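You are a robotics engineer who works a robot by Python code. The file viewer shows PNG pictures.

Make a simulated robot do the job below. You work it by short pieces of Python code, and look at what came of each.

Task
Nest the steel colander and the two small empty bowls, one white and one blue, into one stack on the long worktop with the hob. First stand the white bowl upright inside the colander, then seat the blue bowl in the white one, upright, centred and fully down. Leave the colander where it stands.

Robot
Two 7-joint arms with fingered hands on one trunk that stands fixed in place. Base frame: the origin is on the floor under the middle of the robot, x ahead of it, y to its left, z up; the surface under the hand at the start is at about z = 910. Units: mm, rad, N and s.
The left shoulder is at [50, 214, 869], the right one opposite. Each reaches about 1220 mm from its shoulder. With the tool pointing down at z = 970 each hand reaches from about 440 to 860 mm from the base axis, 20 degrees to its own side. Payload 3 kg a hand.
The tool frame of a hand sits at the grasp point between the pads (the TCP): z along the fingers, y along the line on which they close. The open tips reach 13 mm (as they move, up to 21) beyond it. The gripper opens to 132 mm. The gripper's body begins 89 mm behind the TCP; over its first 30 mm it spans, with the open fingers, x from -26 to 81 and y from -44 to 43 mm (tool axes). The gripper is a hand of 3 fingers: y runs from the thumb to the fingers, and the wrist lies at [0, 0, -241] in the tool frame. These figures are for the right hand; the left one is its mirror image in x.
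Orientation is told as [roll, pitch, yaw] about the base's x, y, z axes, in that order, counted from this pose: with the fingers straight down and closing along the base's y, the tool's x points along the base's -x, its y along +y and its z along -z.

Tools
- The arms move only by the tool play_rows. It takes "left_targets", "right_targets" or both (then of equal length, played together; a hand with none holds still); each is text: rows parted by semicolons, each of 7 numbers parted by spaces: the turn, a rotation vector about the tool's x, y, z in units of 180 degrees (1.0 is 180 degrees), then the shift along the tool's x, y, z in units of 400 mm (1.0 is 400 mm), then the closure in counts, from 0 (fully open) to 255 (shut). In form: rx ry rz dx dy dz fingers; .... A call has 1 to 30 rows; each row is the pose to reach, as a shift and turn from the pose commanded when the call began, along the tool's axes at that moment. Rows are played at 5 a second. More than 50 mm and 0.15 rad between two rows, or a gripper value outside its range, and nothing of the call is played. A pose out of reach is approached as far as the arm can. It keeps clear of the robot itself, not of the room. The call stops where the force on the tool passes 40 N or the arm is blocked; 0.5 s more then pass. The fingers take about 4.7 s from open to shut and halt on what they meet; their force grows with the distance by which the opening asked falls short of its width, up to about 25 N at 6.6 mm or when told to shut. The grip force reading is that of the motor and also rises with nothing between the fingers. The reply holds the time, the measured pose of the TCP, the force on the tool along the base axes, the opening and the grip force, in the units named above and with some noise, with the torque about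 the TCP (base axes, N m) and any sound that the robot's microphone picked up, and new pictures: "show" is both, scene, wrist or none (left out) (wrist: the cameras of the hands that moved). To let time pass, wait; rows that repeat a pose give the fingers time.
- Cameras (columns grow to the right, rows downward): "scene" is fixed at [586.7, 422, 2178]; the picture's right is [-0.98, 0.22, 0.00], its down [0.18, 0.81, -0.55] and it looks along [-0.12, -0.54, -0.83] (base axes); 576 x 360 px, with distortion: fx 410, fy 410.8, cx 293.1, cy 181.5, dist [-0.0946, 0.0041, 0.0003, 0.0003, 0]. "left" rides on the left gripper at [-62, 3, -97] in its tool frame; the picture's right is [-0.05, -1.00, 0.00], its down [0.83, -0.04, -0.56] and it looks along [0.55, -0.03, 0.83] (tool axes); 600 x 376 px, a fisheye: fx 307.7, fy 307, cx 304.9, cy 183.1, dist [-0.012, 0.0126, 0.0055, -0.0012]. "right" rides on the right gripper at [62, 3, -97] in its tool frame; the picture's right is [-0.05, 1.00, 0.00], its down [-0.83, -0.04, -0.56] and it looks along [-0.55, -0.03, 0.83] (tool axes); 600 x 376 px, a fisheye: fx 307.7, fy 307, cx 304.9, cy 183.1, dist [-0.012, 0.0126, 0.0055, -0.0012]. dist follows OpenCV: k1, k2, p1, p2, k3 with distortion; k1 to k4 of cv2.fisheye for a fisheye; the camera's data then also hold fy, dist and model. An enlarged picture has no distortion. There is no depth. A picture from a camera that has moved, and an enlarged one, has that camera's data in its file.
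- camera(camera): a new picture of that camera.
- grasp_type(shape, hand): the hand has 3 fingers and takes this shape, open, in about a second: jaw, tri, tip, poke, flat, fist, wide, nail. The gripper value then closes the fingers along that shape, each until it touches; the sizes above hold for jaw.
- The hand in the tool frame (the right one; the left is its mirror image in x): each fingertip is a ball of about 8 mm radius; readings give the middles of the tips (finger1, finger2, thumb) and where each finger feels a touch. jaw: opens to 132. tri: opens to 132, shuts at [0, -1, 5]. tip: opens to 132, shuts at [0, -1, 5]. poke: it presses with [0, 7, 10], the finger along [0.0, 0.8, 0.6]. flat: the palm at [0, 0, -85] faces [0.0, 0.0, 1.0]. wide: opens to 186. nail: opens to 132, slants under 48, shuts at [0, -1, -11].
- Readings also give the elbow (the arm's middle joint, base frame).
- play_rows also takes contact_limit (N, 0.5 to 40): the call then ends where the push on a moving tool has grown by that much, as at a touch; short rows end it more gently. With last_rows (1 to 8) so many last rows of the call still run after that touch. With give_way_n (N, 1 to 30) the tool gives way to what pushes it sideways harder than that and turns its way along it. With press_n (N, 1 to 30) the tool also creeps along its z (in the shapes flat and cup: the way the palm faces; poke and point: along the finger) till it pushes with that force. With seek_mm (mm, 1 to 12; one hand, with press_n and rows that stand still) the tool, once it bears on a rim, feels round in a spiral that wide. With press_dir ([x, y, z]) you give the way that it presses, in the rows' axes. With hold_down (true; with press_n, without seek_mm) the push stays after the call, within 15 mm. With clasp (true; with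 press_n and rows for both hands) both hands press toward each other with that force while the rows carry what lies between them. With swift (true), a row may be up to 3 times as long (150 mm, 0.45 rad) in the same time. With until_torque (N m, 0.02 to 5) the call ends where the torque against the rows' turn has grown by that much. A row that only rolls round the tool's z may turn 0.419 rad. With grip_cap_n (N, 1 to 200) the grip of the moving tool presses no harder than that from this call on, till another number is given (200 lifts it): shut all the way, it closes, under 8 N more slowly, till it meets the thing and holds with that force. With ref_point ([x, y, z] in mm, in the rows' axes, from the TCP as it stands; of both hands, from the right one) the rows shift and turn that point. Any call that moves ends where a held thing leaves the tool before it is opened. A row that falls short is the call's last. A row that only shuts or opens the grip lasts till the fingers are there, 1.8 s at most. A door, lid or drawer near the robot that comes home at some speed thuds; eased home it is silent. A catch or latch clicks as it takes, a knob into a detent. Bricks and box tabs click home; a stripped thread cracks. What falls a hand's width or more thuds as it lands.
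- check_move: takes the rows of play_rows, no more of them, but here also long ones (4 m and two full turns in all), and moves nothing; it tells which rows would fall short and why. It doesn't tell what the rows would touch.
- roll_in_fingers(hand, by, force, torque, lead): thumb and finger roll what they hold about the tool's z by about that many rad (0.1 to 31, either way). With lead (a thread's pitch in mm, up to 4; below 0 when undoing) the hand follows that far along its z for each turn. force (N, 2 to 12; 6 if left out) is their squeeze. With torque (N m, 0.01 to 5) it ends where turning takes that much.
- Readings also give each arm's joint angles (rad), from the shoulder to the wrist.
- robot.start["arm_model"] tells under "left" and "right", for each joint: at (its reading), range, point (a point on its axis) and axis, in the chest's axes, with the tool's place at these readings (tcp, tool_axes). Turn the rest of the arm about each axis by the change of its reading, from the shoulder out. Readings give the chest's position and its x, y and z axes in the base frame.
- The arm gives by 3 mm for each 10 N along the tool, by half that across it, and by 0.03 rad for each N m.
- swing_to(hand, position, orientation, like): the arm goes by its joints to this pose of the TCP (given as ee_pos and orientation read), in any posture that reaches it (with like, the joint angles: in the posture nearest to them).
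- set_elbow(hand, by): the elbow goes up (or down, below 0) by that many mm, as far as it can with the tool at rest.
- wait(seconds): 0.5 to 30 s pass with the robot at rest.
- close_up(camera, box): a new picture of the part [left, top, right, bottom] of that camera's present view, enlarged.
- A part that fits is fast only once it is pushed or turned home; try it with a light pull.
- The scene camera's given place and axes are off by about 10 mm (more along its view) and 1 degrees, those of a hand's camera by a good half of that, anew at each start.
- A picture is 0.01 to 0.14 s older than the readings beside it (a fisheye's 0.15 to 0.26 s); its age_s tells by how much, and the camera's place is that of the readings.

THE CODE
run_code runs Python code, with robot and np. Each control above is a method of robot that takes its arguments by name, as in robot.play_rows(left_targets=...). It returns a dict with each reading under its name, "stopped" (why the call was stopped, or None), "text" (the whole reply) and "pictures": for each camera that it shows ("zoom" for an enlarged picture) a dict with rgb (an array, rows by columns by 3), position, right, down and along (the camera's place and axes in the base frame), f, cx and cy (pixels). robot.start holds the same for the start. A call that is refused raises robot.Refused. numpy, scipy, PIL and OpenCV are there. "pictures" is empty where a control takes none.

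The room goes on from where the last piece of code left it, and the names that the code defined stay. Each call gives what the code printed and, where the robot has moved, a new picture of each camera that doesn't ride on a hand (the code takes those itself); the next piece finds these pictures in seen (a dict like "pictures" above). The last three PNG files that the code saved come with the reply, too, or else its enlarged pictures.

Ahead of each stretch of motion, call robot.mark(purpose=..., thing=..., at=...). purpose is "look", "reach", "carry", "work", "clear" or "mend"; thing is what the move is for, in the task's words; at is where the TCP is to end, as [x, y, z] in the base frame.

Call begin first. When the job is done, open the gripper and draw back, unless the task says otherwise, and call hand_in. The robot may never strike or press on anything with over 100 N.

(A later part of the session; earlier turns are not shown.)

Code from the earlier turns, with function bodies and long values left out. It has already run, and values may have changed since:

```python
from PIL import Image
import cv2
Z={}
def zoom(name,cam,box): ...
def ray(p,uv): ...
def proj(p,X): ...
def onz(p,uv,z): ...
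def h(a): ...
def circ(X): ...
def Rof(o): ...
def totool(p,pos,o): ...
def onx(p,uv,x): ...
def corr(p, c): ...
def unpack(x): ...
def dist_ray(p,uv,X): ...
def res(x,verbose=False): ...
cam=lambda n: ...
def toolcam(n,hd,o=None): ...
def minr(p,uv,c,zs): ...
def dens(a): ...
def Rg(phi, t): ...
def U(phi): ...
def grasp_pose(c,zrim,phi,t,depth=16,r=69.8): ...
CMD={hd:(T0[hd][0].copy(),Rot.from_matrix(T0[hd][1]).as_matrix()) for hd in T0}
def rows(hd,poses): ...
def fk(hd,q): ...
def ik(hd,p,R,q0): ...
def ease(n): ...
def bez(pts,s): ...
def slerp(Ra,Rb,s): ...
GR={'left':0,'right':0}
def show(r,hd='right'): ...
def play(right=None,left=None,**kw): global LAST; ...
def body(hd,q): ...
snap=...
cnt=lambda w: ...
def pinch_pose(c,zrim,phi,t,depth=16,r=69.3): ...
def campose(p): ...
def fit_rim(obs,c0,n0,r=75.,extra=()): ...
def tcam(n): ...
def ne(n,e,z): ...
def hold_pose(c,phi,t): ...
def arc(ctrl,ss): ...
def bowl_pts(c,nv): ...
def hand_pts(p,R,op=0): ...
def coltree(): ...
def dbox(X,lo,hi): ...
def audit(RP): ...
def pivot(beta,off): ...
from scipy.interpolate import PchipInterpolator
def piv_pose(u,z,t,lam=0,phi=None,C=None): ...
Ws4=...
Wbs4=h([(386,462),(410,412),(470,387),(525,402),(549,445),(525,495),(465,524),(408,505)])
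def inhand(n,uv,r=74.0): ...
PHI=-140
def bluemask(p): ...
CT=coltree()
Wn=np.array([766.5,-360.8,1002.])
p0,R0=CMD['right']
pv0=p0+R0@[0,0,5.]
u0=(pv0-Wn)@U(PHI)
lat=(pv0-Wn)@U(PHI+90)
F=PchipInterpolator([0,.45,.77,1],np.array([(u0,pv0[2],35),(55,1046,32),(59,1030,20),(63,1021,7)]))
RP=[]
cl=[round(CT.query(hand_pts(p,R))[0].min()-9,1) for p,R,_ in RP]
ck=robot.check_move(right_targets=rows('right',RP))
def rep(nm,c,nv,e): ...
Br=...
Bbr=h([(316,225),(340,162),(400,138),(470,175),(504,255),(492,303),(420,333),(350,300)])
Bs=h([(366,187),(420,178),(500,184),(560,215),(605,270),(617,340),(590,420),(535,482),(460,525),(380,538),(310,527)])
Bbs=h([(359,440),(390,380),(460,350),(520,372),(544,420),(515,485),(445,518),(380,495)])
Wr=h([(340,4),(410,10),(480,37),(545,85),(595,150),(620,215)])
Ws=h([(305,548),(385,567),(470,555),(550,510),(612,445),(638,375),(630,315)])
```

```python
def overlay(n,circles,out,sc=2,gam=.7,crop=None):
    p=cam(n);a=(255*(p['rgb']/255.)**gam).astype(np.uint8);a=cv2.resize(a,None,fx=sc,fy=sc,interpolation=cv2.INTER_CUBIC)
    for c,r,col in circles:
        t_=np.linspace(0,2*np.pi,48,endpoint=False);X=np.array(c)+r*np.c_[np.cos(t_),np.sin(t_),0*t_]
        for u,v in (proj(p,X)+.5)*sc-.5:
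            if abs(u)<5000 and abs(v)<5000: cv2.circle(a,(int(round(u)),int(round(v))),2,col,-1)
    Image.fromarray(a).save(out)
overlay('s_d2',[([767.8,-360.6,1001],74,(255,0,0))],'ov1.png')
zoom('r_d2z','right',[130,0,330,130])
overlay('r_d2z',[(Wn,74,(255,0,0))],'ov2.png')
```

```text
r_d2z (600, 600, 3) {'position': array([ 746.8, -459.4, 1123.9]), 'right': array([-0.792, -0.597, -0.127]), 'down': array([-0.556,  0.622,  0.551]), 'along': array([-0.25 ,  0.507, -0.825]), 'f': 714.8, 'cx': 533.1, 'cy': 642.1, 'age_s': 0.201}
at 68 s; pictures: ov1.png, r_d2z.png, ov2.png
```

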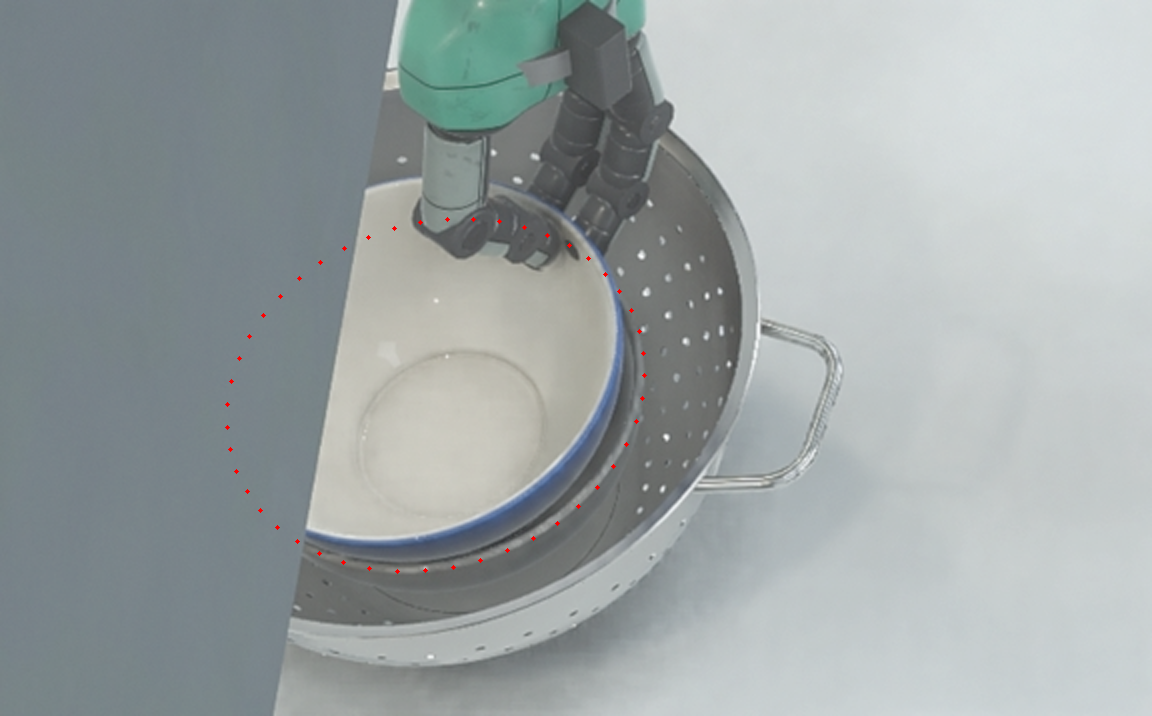

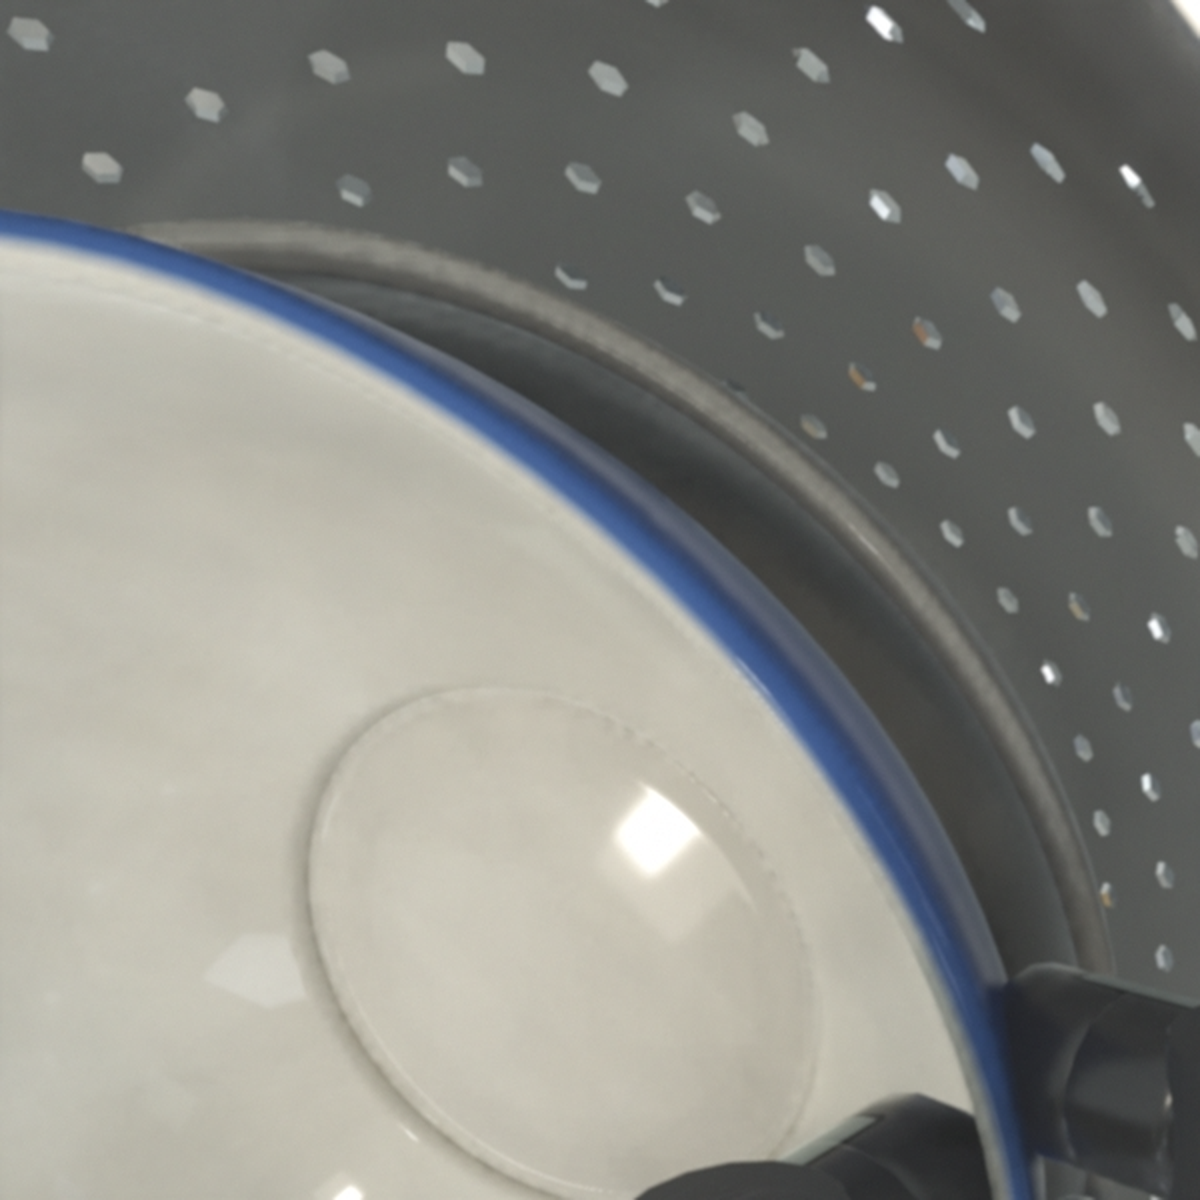

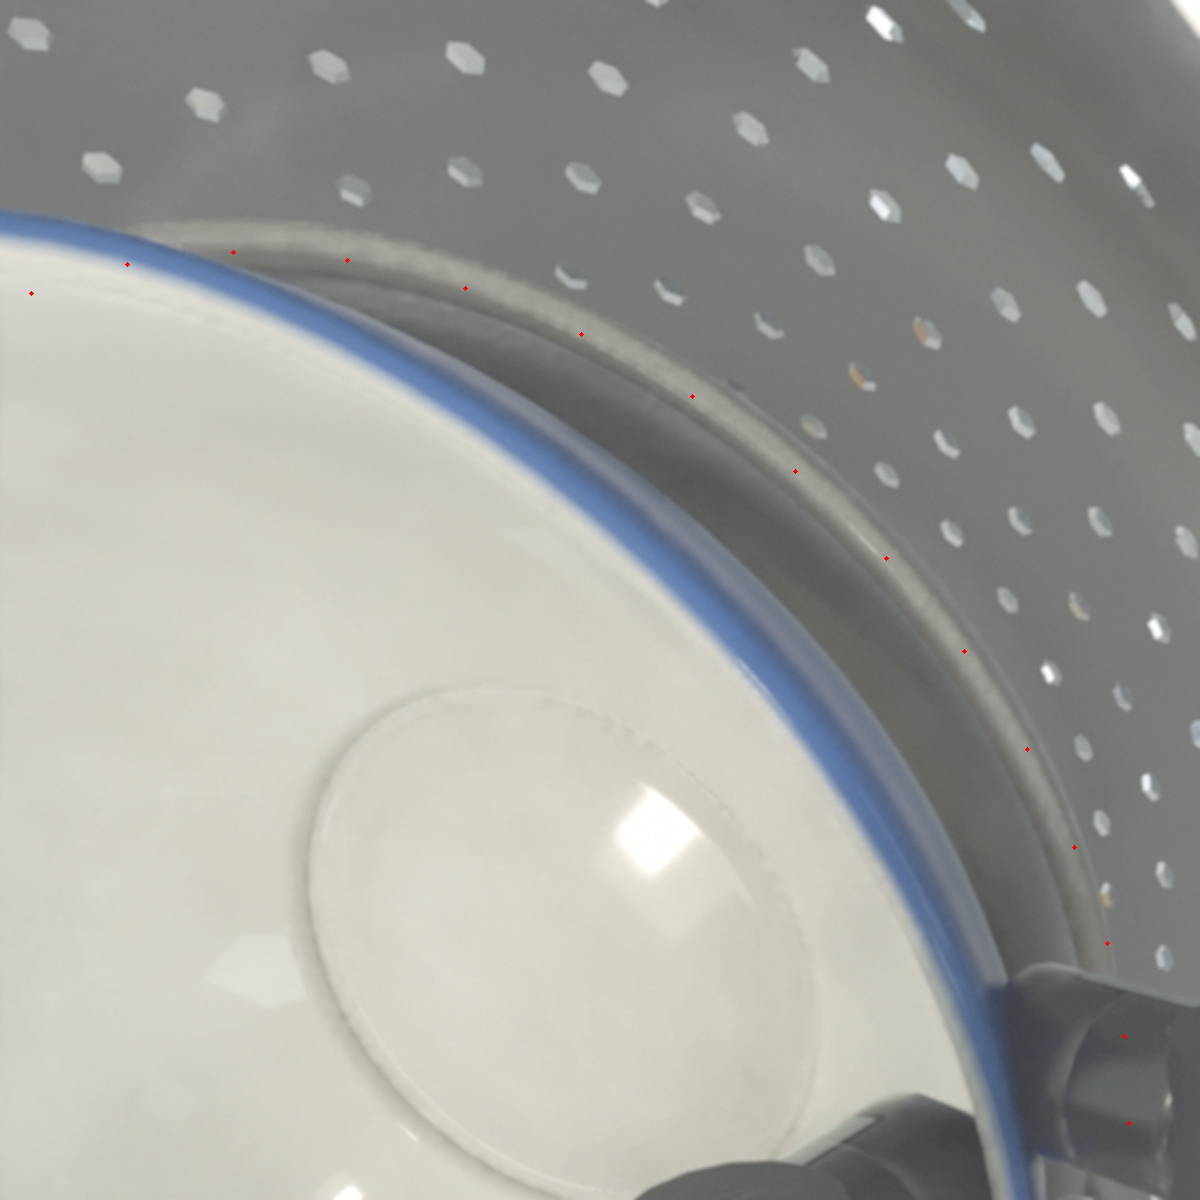

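```python
def bp(u,z,t,lam=0):
    p,R=piv_pose(u,z,t,lam,C=Wn);return p+0.8*U(PHI+90),R
RP=[(*bp(63+0.7*s,1021-13*s,7-17*s),255) for s in ease(7)]
cl=[round(CT.query(hand_pts(p,R))[0].min()-9,1) for p,R,_ in RP];print(cl)
ck=robot.check_move(right_targets=rows('right',RP));print(ck['text'])
if 'fall short' not in ck['text']:
    robot.mark(purpose='carry',thing='blue bowl',at=RP[-1][0].round(1).tolist())
    r=play(right=RP,contact_limit=4.5)
    snap('r_d3','right');zoom('s_d3','scene',[160,150,256,225]);zoom('r_d3z','right',[130,0,330,130])
```

```text
[np.float64(4.1), np.float64(4.5), np.float64(5.2), np.float64(6.2), np.float64(7.3), np.float64(8.2), np.float64(8.6)]
every row is in reach
right fingertips at the last pose, as now bent (base frame): [[722.0, -416.0, 1010.0], [706.0, -398.0, 1010.0], [724.0, -398.0, 1011.0]]
t 69.5 stopped: stopped in row 7 (right hand): the force on the tool changed by as much as was asked; the commanded pose now lies on the row's line, as far along as the tool got
  right_ee_pos: [719.8, -403.2, 1017.9]
  right_orientation: [0.091, 0.005, 2.269]
  right_contact_force: [0.4, -0.2, -0.8]
  right_moment: [0.04, -0.04, -0.02]
  right_grip_width: 0.7
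  right_grip_force: 25.1
  right_shape: wide
  right_fingertips: [[11.3, 6.6, 4.7], [-11.6, 8.4, 6.2], [1.2, -4.9, 1.9]]
  right_touch: [[10.3, 2.9, 3.0], [-9.6, 3.4, 4.4], [0.8, 0.6, 4.0]]
  right_joint angles: [0.391, 0.319, -0.094, 0.086, 0.035, 0.63, 2.217]
  right_elbow: [497.4, -326.8, 1311.9]
  right joints allow a turn about the tool's z of: [0.873, -5.236]
  stopped in row 7 (right hand): the force on the tool changed by as much as was asked; the commanded pose now lies on the row's line, as far along as the tool got
cmd [ 719.8 -403.2 1017.9] fk [ 718.056 -403.16  1016.712]
s_d3 (358, 576, 3) {'position': array([ 586.7,  422. , 2178. ]), 'right': array([-0.975,  0.221,  0.   ]), 'down': array([ 0.184,  0.813, -0.552]), 'along': array([-0.122, -0.538, -0.834]), 'f': 1942.2, 'cx': 694.7, 'cy': 150.4, 'age_s': 0.038}
r_d3z (600, 600, 3) {'position': array([ 763.6, -445.1, 1116.7]), 'right': array([-0.796, -0.599,  0.09 ]), 'down': array([-0.464,  0.699,  0.544]), 'along': array([-0.389,  0.391, -0.834]), 'f': 714.8, 'cx': 533.1, 'cy': 642.1, 'age_s': 0.211}
at 69 s; pictures: scene, r_d3.png, s_d3.png, r_d3z.png
```

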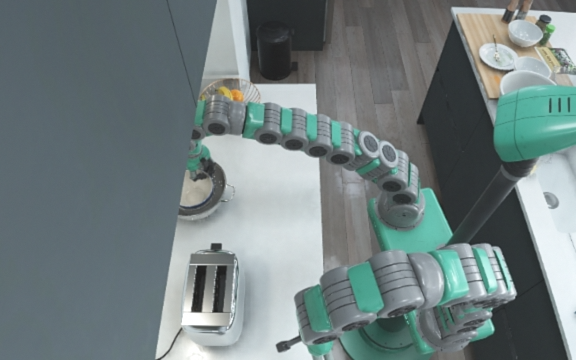

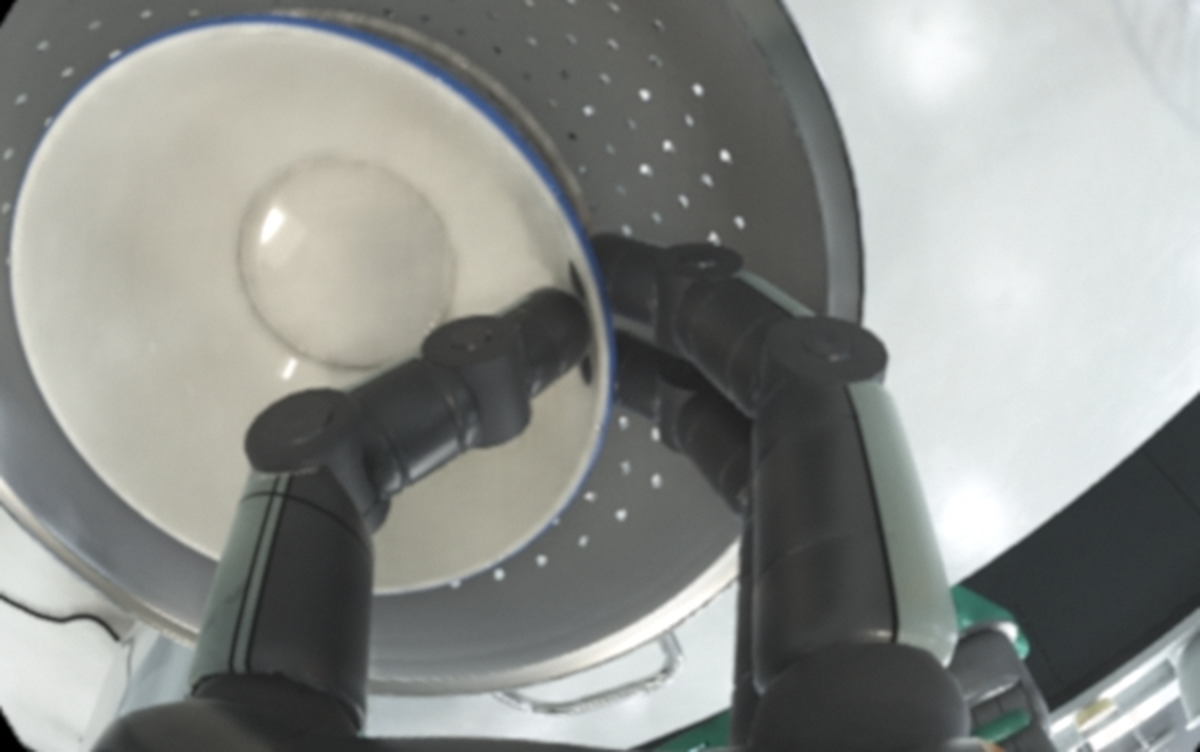

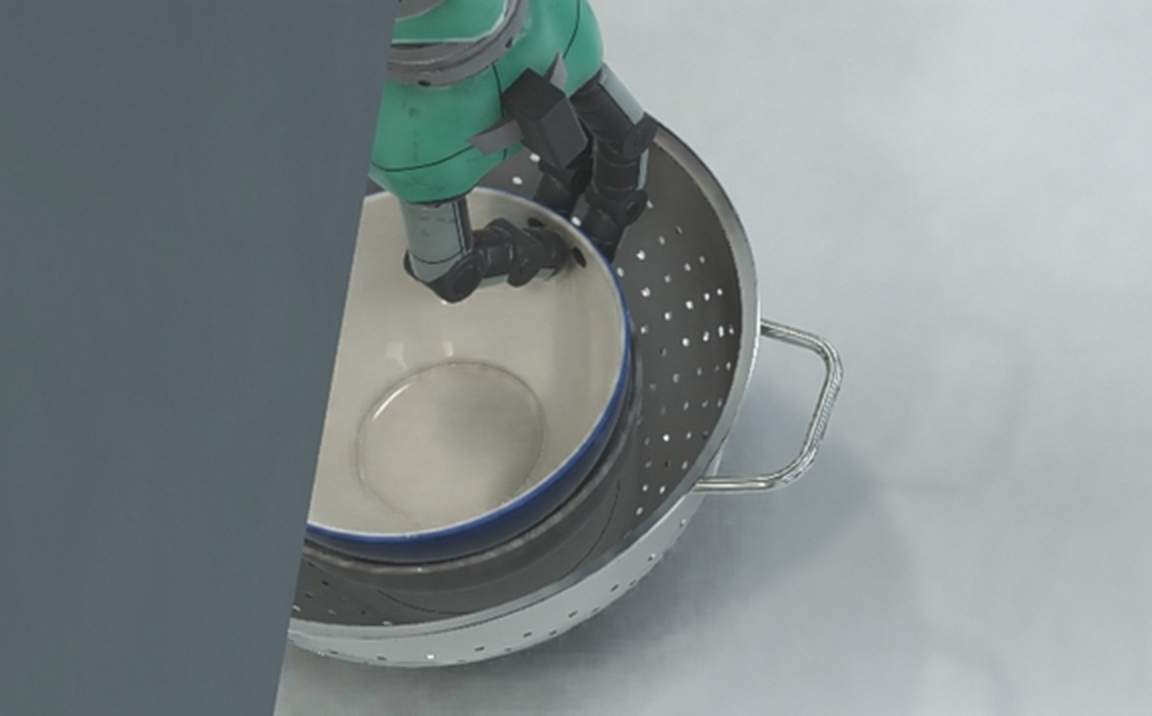

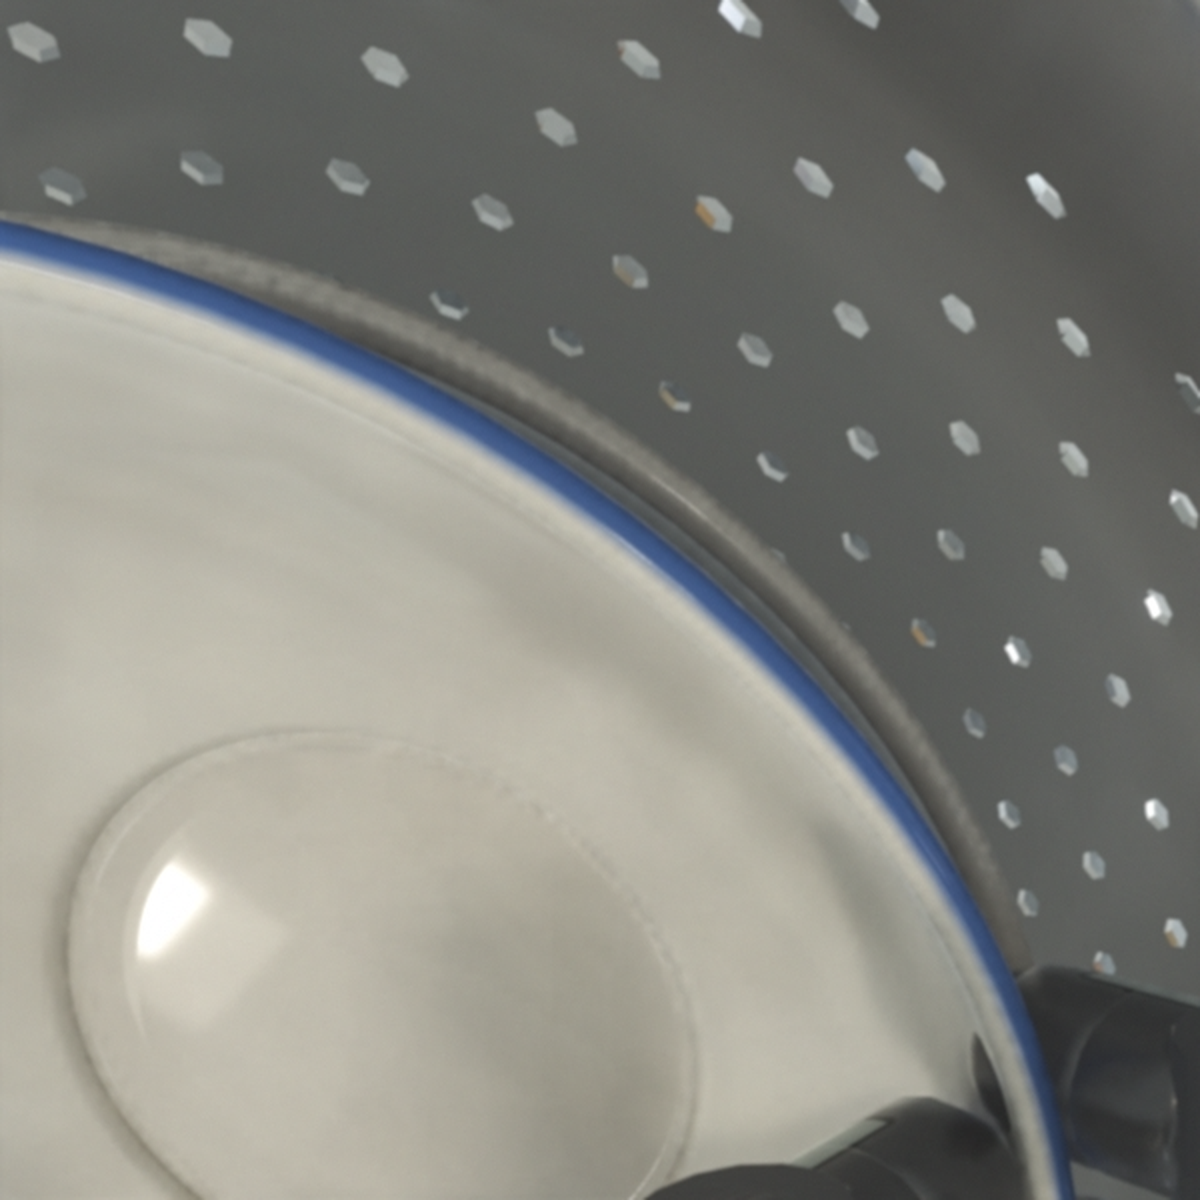

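```python
Br=h([(13,260),(32,160),(90,82),(170,36),(260,22),(370,42),(460,98),(535,175),(590,275),(610,380),(592,465),(540,532),(460,578),(380,593),(215,560),(125,505),(55,415),(22,335)])
Bbr=h([(239,255),(268,185),(335,155),(415,185),(455,265),(440,325),(350,369),(275,335)])
Bs=h([(366,196),(480,189),(535,203),(590,243),(622,300),(622,355),(590,425),(535,481),(460,522),(380,535),(310,522)])
Bbs=h([(357,448),(388,390),(455,360),(520,382),(544,430),(515,495),(440,527),(380,503)])
inhand('r_d3',Br)
rep('blue r',*fit_rim([(cam('r_d3'),Br)],[770,-358,1028],[0,0,1],r=74,extra=[(cam('r_d3'),Bbr,-57,34.2)]))
rep('blue both',*fit_rim([(cam('r_d3'),Br),(cam('s_d3'),Bs)],[770,-358,1028],[0,0,1],r=74,extra=[(cam('r_d3'),Bbr,-57,34.2),(cam('s_d3'),Bbs,-57,34.2)]))
import re,json
def resync():
    t=robot.check_move(right_targets=f"0 0 0 0 0 0 {int(round(GR['right']))}")['text']
    X=np.array(json.loads(re.search(r'\[\[.*\]\]',t).group(0)))
    R=CMD['right'][1];p=(X-np.array(LAST['right_fingertips'])@R.T).mean(0)
    print('resync',p-CMD['right'][0]);CMD['right']=(p,R)
resync()
pv=CMD['right'][0]+CMD['right'][1]@[0,0,5.];print(campose(Z['r_d3'])[0],CMD['right'][0],(pv-Wn)@U(PHI),(pv-Wn)@U(PHI+90),pv[2])
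```

```text
r_d3 [ -1.488 -66.259 -13.089] [ 0.005  0.091 -0.996] rms 0.40 tilt -5.2 depth 12.0 u 67.6 lowest 958.3 world [ 770.309 -357.537 1026.388] [-0.001  0.002  1.   ]
blue r [ 770.22  -357.849 1026.778] u -4.7 lat 0.1 tilt pinch-side-high 0.5 lateral 0.6 rms 0.53
blue both [ 770.871 -358.973 1026.623] u -4.5 lat 1.4 tilt pinch-side-high 0.3 lateral -1.2 rms 0.96
resync [0.193 0.849 0.708]
[ 719.782 -401.829 1019.388] [ 719.993 -402.351 1018.608] 62.78899003000588 1.9603886792433363 1013.6289365598469
at 69 s; pictures: scene
```

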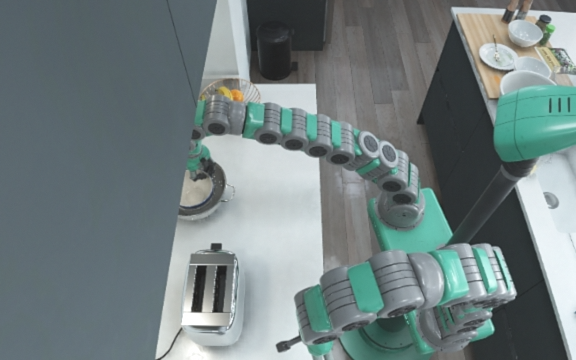

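```python
robot.mark(purpose='clear',thing='blue bowl',at=CMD['right'][0].round(1).tolist())
r=play(right=[(*CMD['right'],cnt(14))])
snap('r_d4','right');zoom('s_d4','scene',[160,150,256,225]);zoom('r_d4z','right',[220,60,400,220]);
```

```text
t 70.8 stopped: None
  right_ee_pos: [719.8, -403.2, 1017.9]
  right_orientation: [0.091, 0.005, 2.269]
  right_contact_force: [0.4, 0.3, 0.8]
  right_mean force: [0.06, -0.14, 0.04]
  right_moment: [-0.05, -0.02, -0.02]
  right_grip_width: 14.4
  right_grip_force: 0.1
  right_shape: wide
  right_fingertips: [[12.0, 14.9, 4.7], [-11.7, 14.7, 5.5], [0.6, -15.9, 4.2]]
  right_joint angles: [0.391, 0.319, -0.094, 0.086, 0.035, 0.63, 2.217]
  right_elbow: [495.9, -328.5, 1311.6]
  right joints allow a turn about the tool's z of: [0.873, -5.236]
cmd [ 719.993 -402.351 1018.608] fk [ 718.056 -403.16  1016.712]
s_d4 (358, 576, 3) {'position': array([ 586.7,  422. , 2178. ]), 'right': array([-0.975,  0.221,  0.   ]), 'down': array([ 0.184,  0.813, -0.552]), 'along': array([-0.122, -0.538, -0.834]), 'f': 1942.2, 'cx': 694.7, 'cy': 150.4, 'age_s': 0.024}
r_d4z (600, 600, 3) {'position': array([ 763.6, -445.1, 1116.7]), 'right': array([-0.796, -0.599,  0.09 ]), 'down': array([-0.464,  0.699,  0.544]), 'along': array([-0.388,  0.392, -0.834]), 'f': 937.2, 'cx': 281.6, 'cy': 447.4, 'age_s': 0.196}
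at 71 s; pictures: scene, r_d4.png, s_d4.png, r_d4z.png
```

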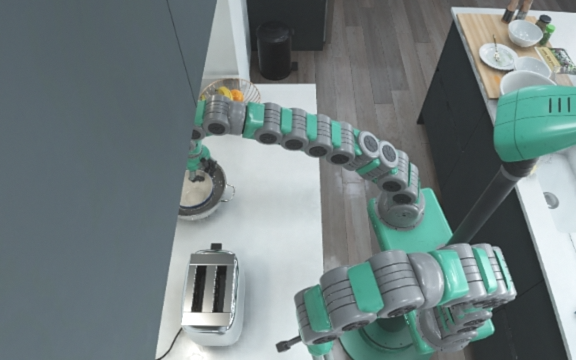

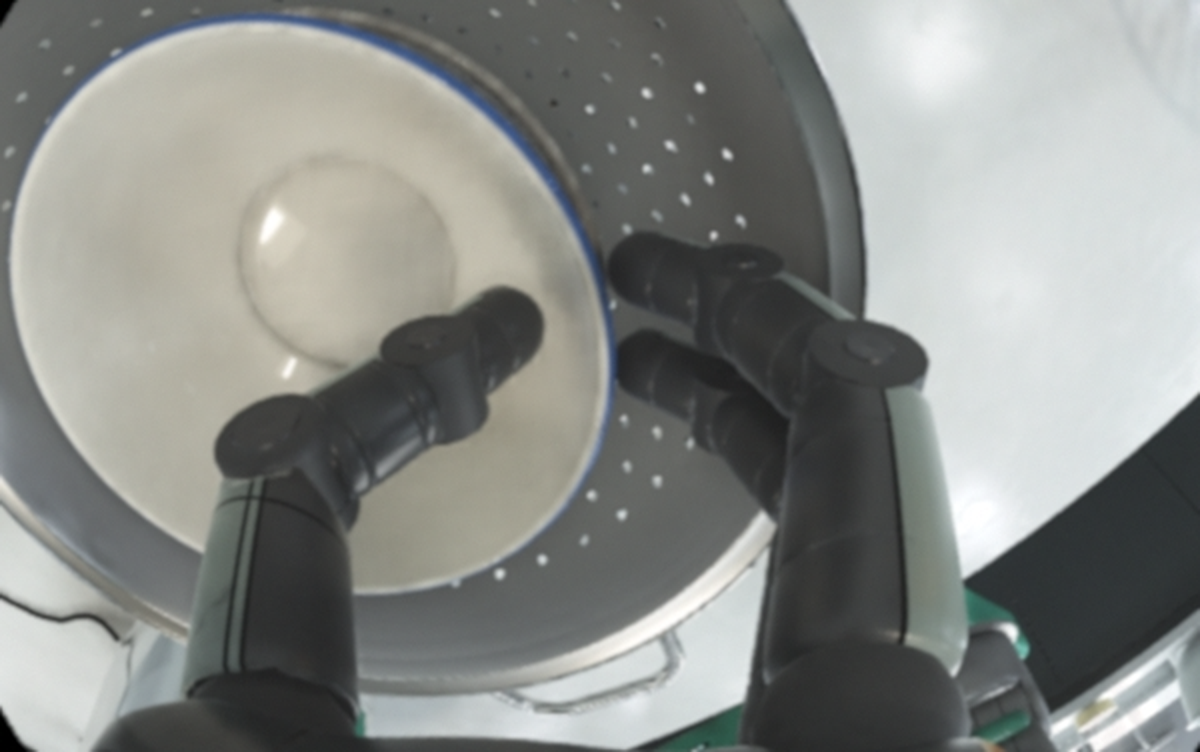

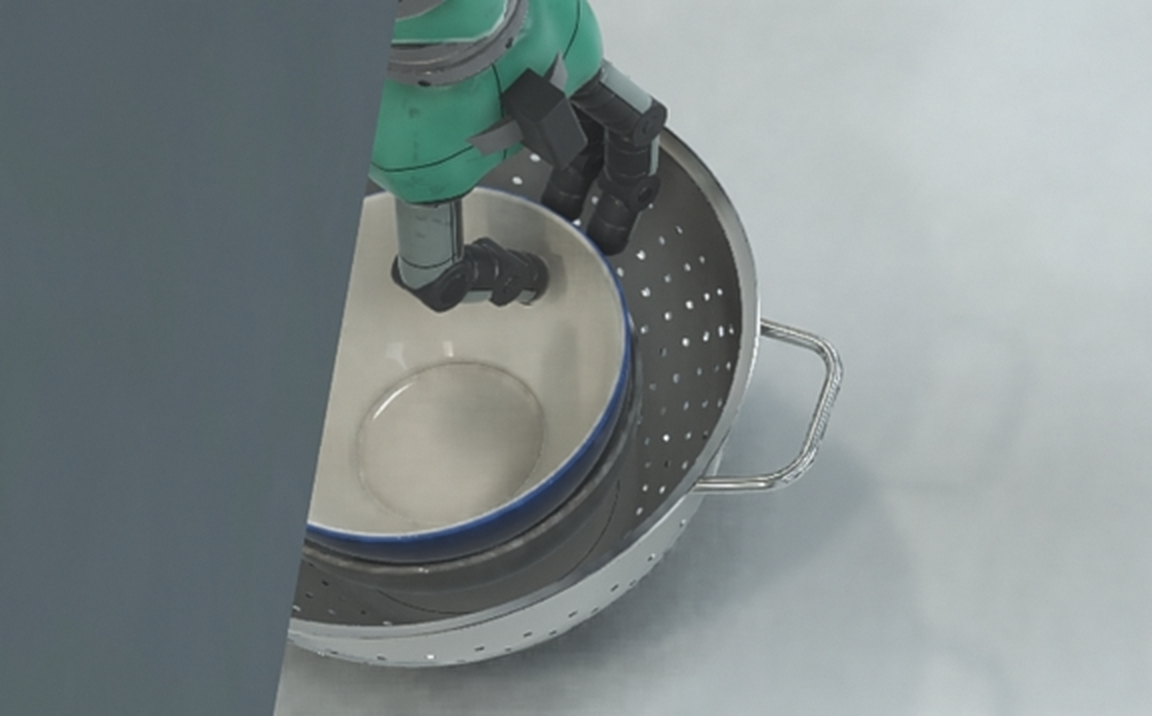

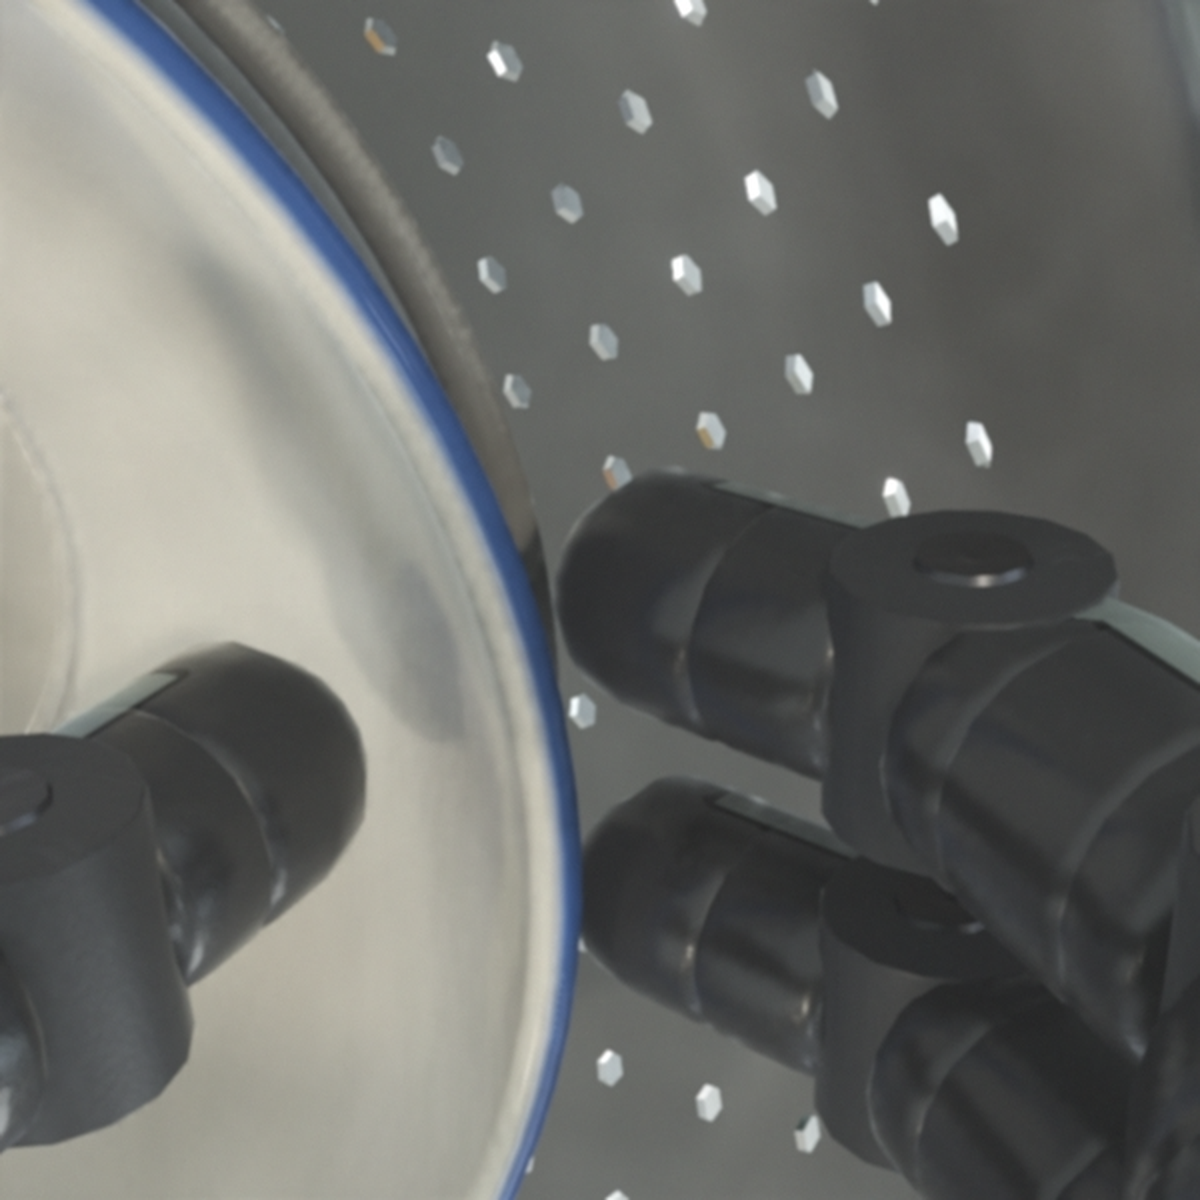

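```python
def refine(n,c,r,pol=1,w=6,ch=None,N=120):
    # points of the strongest ridge (pol=1 bright, -1 dark) or blue/white edge near a projected level circle
    p=cam(n);a=p['rgb'].astype(np.float32);g=a.mean(2) if ch is None else a[...,0]
    t_=np.linspace(0,2*np.pi,N,endpoint=False);out=[];rr=np.arange(-w,w+.01,.25)
    for t in t_:
        X=np.array(c)+(r+rr)[:,None]*[np.cos(t),np.sin(t),0];uv=proj(p,X).astype(np.float32)
        if uv.min()<1 or uv[:,0].max()>g.shape[1]-2 or uv[:,1].max()>g.shape[0]-2: continue
        v=cv2.remap(g,uv[None,:,0],uv[None,:,1],cv2.INTER_CUBIC)[0];d=np.gradient(v)
        i=np.argmin(d)
        if d[i]<-2.5: out.append(X[i])
    X=np.array(out)
    for thr in (3,1.5,.8,.6):
        k=circ(X);X=X[np.abs(np.linalg.norm(X[:,:2]-k[:2],axis=1)-k[2])<thr]
    return circ(X),len(X)
print('scene white',refine('s_c4',[767.5,-360,1002],75,w=3,ch=0),circ(onz(cam('s_c4'),Wbs4,945)))
print('scene blue ',refine('s_d4',[770.5,-358.5,1026.4],73.5,w=3,ch=0),circ(onz(cam('s_d4'),Bbs,969.4)))
for z in (1001,1002,1003): print('hand white',z,refine('r_c3',[768,-361,z],75,w=4,ch=0))
for z in (1025,1026,1027): print('hand blue ',z,refine('r_d4',[770,-358,z],73.5,w=3,ch=0))
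print('colander holes r_c3',campose(Z['r_c3'])[0]-np.array([722.765,-406.335,985.572]))
zoom('s_d4z','scene',[180,185,228,222]);
```

```text
scene white (array([ 767.7, -360.9,   74.4,    0.2]), 80) [ 766.9 -361.4   33.5    0.5]
scene blue  (array([ 770.1, -359.7,   73.3,    0.2]), 66) [ 769.3 -357.8   34.4    0.7]
hand white 1001 (array([ 769.4, -362.5,   74.6,    0.2]), 70)
hand white 1002 (array([ 769.4, -363.2,   73.9,    0.2]), 69)
hand white 1003 (array([ 769.6, -363.8,   73.3,    0.3]), 61)
hand blue  1025 (array([ 770.9, -356.5,   75. ,    0.2]), 104)
hand blue  1026 (array([ 770.8, -357.2,   74.4,    0.2]), 100)
hand blue  1027 (array([ 770.7, -358.1,   73.7,    0.2]), 103)
colander holes r_c3 [ 1.342 -1.117  1.049]
s_d4z (358, 576, 3) {'position': array([ 586.7,  422. , 2178. ]), 'right': array([-0.975,  0.221,  0.   ]), 'down': array([ 0.184,  0.813, -0.552]), 'along': array([-0.122, -0.538, -0.834]), 'f': 3953.6, 'cx': 1152.8, 'cy': -34.3, 'age_s': 0.024}
at 71 s; pictures: s_d4z.png
```

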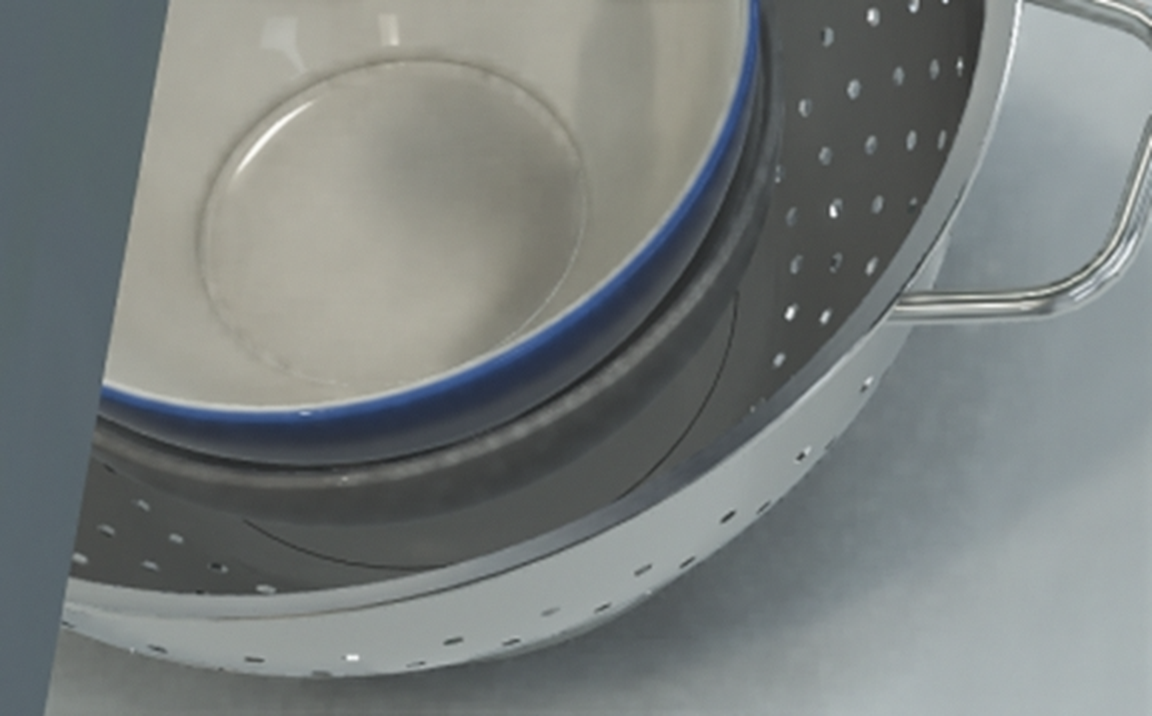

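```python
print(onz(cam('s_d4z'),h([(345,479)]),1001.5),onz(cam('s_d4z'),h([(305,412)]),1026.7))
zoom('r_d4y','right',[130,0,330,130])
def radial(n,c,z,az,r0=62,r1=84):
    p=cam(n);rr=np.arange(r0,r1,.1);A=np.radians(az)
    X=np.stack([c[0]+rr[:,None]*np.cos(A),c[1]+rr[:,None]*np.sin(A),z+0*rr[:,None]*A],-1)
    uv=proj(p,X.reshape(-1,3)).reshape(len(rr),len(A),2).astype(np.float32)
    a=cv2.remap(p['rgb'],uv[...,0],uv[...,1],cv2.INTER_LINEAR);a=np.clip((a.astype(float)-30)*2.2,0,255).astype(np.uint8)
    for r in (72,75): a[int((r-r0)*10),::8]=(255,0,0)
    for k in range(0,len(az),90): cv2.putText(a,str(int(round(az[k]))),(k,215),0,.45,(0,255,0))
    cv2.putText(a,n,(5,15),0,.5,(0,255,0));return a
az=np.arange(-180,180,1/3)
ims=[radial('s_c4',[767.7,-360.9],1002,az),radial('s_d4',[770.0,-359.2],1002,az),radial('s_d4z',[770.0,-359.2],1002,az),radial('r_d4y',[770.7,-358.1],1002,az),radial('r_d4z',[770.7,-358.1],1002,az)]
Image.fromarray(np.concatenate(ims)).save('rad.png')
```

```text
[[ 776.746 -286.688 1001.5  ]] [[ 778.252 -285.729 1026.7  ]]
r_d4y (600, 600, 3) {'position': array([ 763.6, -445.1, 1116.7]), 'right': array([-0.796, -0.599,  0.09 ]), 'down': array([-0.464,  0.699,  0.544]), 'along': array([-0.388,  0.392, -0.834]), 'f': 714.8, 'cx': 533.1, 'cy': 642.1, 'age_s': 0.196}
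at 71 s; pictures: r_d4y.png, rad.png
```

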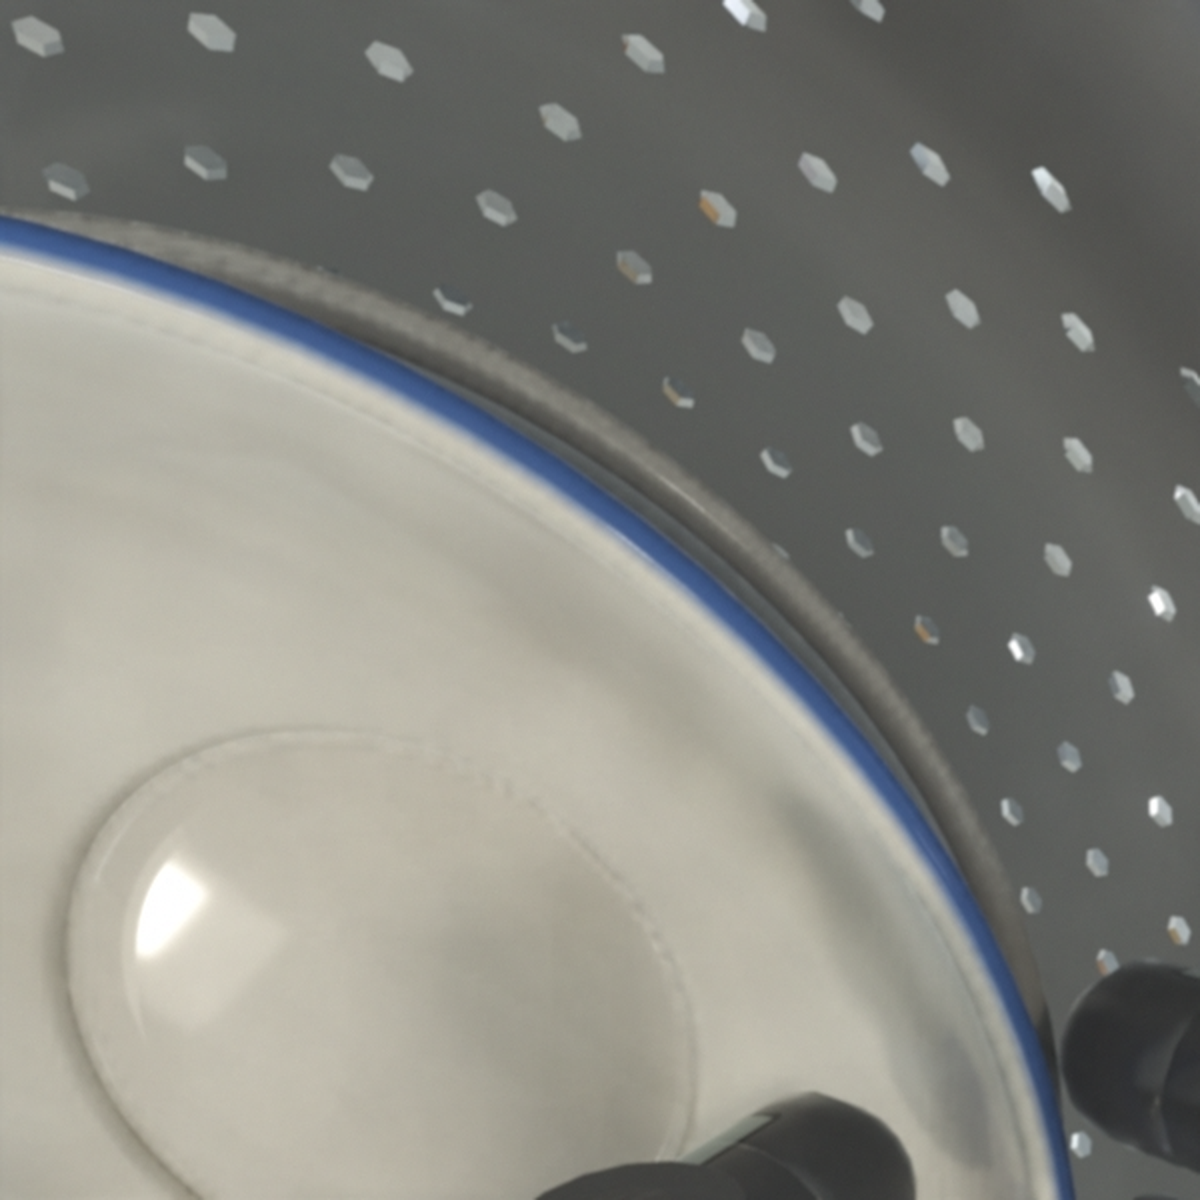

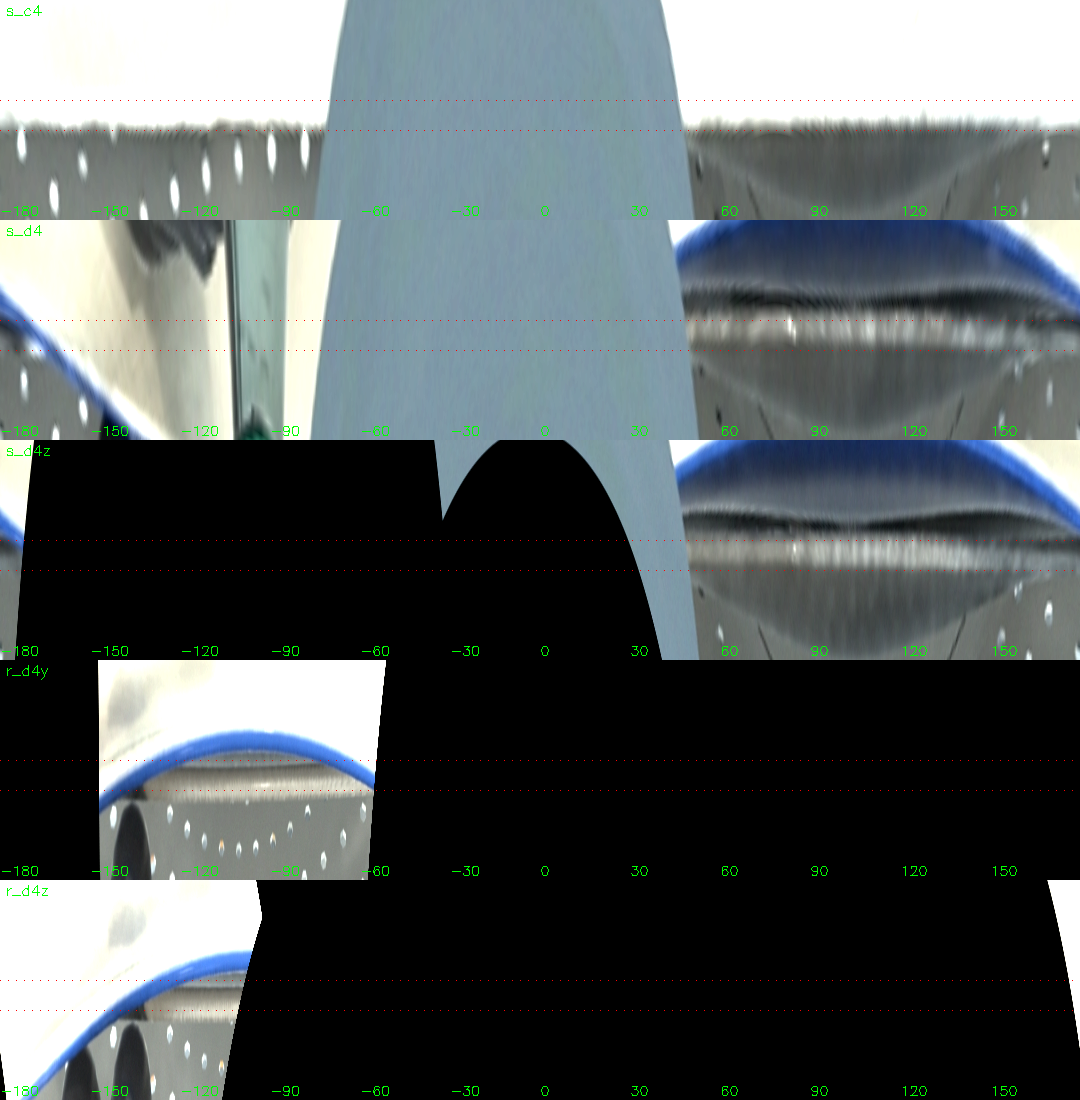

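```python
p0,R0=CMD['right'];pv0=p0+R0@[0,0,5.];u0=(pv0-Wn)@U(PHI);lat=(pv0-Wn)@U(PHI+90)
keys=np.array([(u0,pv0[2],-5.2,0,lat),(u0+2,1023,-6,1.5,lat),(u0+3,1046,-2,6,lat),(u0+15,1085,6,10,lat-6),(135,1125,6,6,-45),(215,1140,0,0,-100)])
d=np.r_[0,np.cumsum(np.linalg.norm(np.diff(keys[:,[0,1,4]],axis=0),axis=1))];F=PchipInterpolator(d/d[-1],keys)
RP=[];w=17.5
for s in ease(22):
    u,z,t,lam,la=F(s);p,R=piv_pose(u,z,t,lam,C=Wn)
    if z>1062: w=min(186,w+13)
    RP.append((p+la*U(PHI+90),R,cnt(w)))
RP[-1]=(*RP[-1][:2],0)
cl=[round(float(CT.query(hand_pts(p,R,.5))[0].min()-9),1) for p,R,_ in RP];print(cl)
audit(RP[::3])
ck=robot.check_move(right_targets=rows('right',RP));print(ck['text'])
if 'fall short' not in ck['text'] and min(cl)>1.5:
    robot.mark(purpose='clear',thing='blue bowl',at=RP[-1][0].round(1).tolist())
    r=play(right=RP)
    snap('r_e1','right');zoom('s_e1','scene',[150,145,270,230])
```

```text
[2.5, 3.8, 6.5, 10.2, 15.0, 20.7, 29.1, 38.5, 48.2, 58.2, 68.6, 79.9, 89.8, 99.6, 108.4, 116.1, 123.8, 131.0, 137.1, 141.9, 145.0, 146.1]
[ 720. -403. 1020.] bowl-col 2 hand-col 8 toaster 159 cab 23 ik 0.0 q6 0.63
[ 718. -404. 1040.] bowl-col 1 hand-col 16 toaster 163 cab 13 ik 0.0 q6 0.60
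[ 709. -406. 1079.] bowl-col 25 hand-col 34 toaster 162 cab 9 ik 0.0 q6 0.51
[ 678. -410. 1112.] bowl-col 4 hand-col 59 toaster 170 cab 15 ik 0.0 q6 0.52
[ 628. -414. 1131.] bowl-col 1 hand-col 88 toaster 182 cab 31 ik 0.0 q6 0.53
[ 584. -418. 1141.] bowl-col 2 hand-col 111 toaster 195 cab 54 ik 0.0 q6 0.56
[ 551. -421. 1145.] bowl-col 4 hand-col 131 toaster 206 cab 71 ik 0.0 q6 0.58
[ 538. -422. 1145.] bowl-col 5 hand-col 139 toaster 210 cab 78 ik 0.0 q6 0.58
every row is in reach
right fingertips at the last pose, as now bent (base frame): [[534.0, -441.0, 1141.0], [519.0, -423.0, 1141.0], [550.0, -412.0, 1141.0]]
t 75.7 stopped: None
  right_ee_pos: [539.1, -421.7, 1145.3]
  right_orientation: [0.009, 0.0, 2.271]
  right_contact_force: [-0.1, 0.2, 0.1]
  right_moment: [0.01, -0.02, 0.04]
  right_grip_width: 183.9
  right_grip_force: 0.1
  right_shape: wide
  right_fingertips: [[12.2, 101.8, -12.3], [-11.8, 101.0, -12.1], [0.4, -99.6, -13.8]]
  right_joint angles: [0.428, 0.124, -0.019, 0.257, 0.028, 0.583, 2.033]
  right_elbow: [310.0, -320.5, 1455.4]
  right joints allow a turn about the tool's z of: [1.047, -5.236]
cmd [ 537.522 -422.395 1145.   ] fk [ 538.76  -421.546 1143.628]
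s_e1 (358, 576, 3) {'position': array([ 586.7,  422. , 2178. ]), 'right': array([-0.975,  0.221,  0.   ]), 'down': array([ 0.184,  0.813, -0.552]), 'along': array([-0.122, -0.538, -0.834]), 'f': 1710.1, 'cx': 638.5, 'cy': 153.8, 'age_s': 0.053}
at 76 s; pictures: scene, r_e1.png, s_e1.png
```

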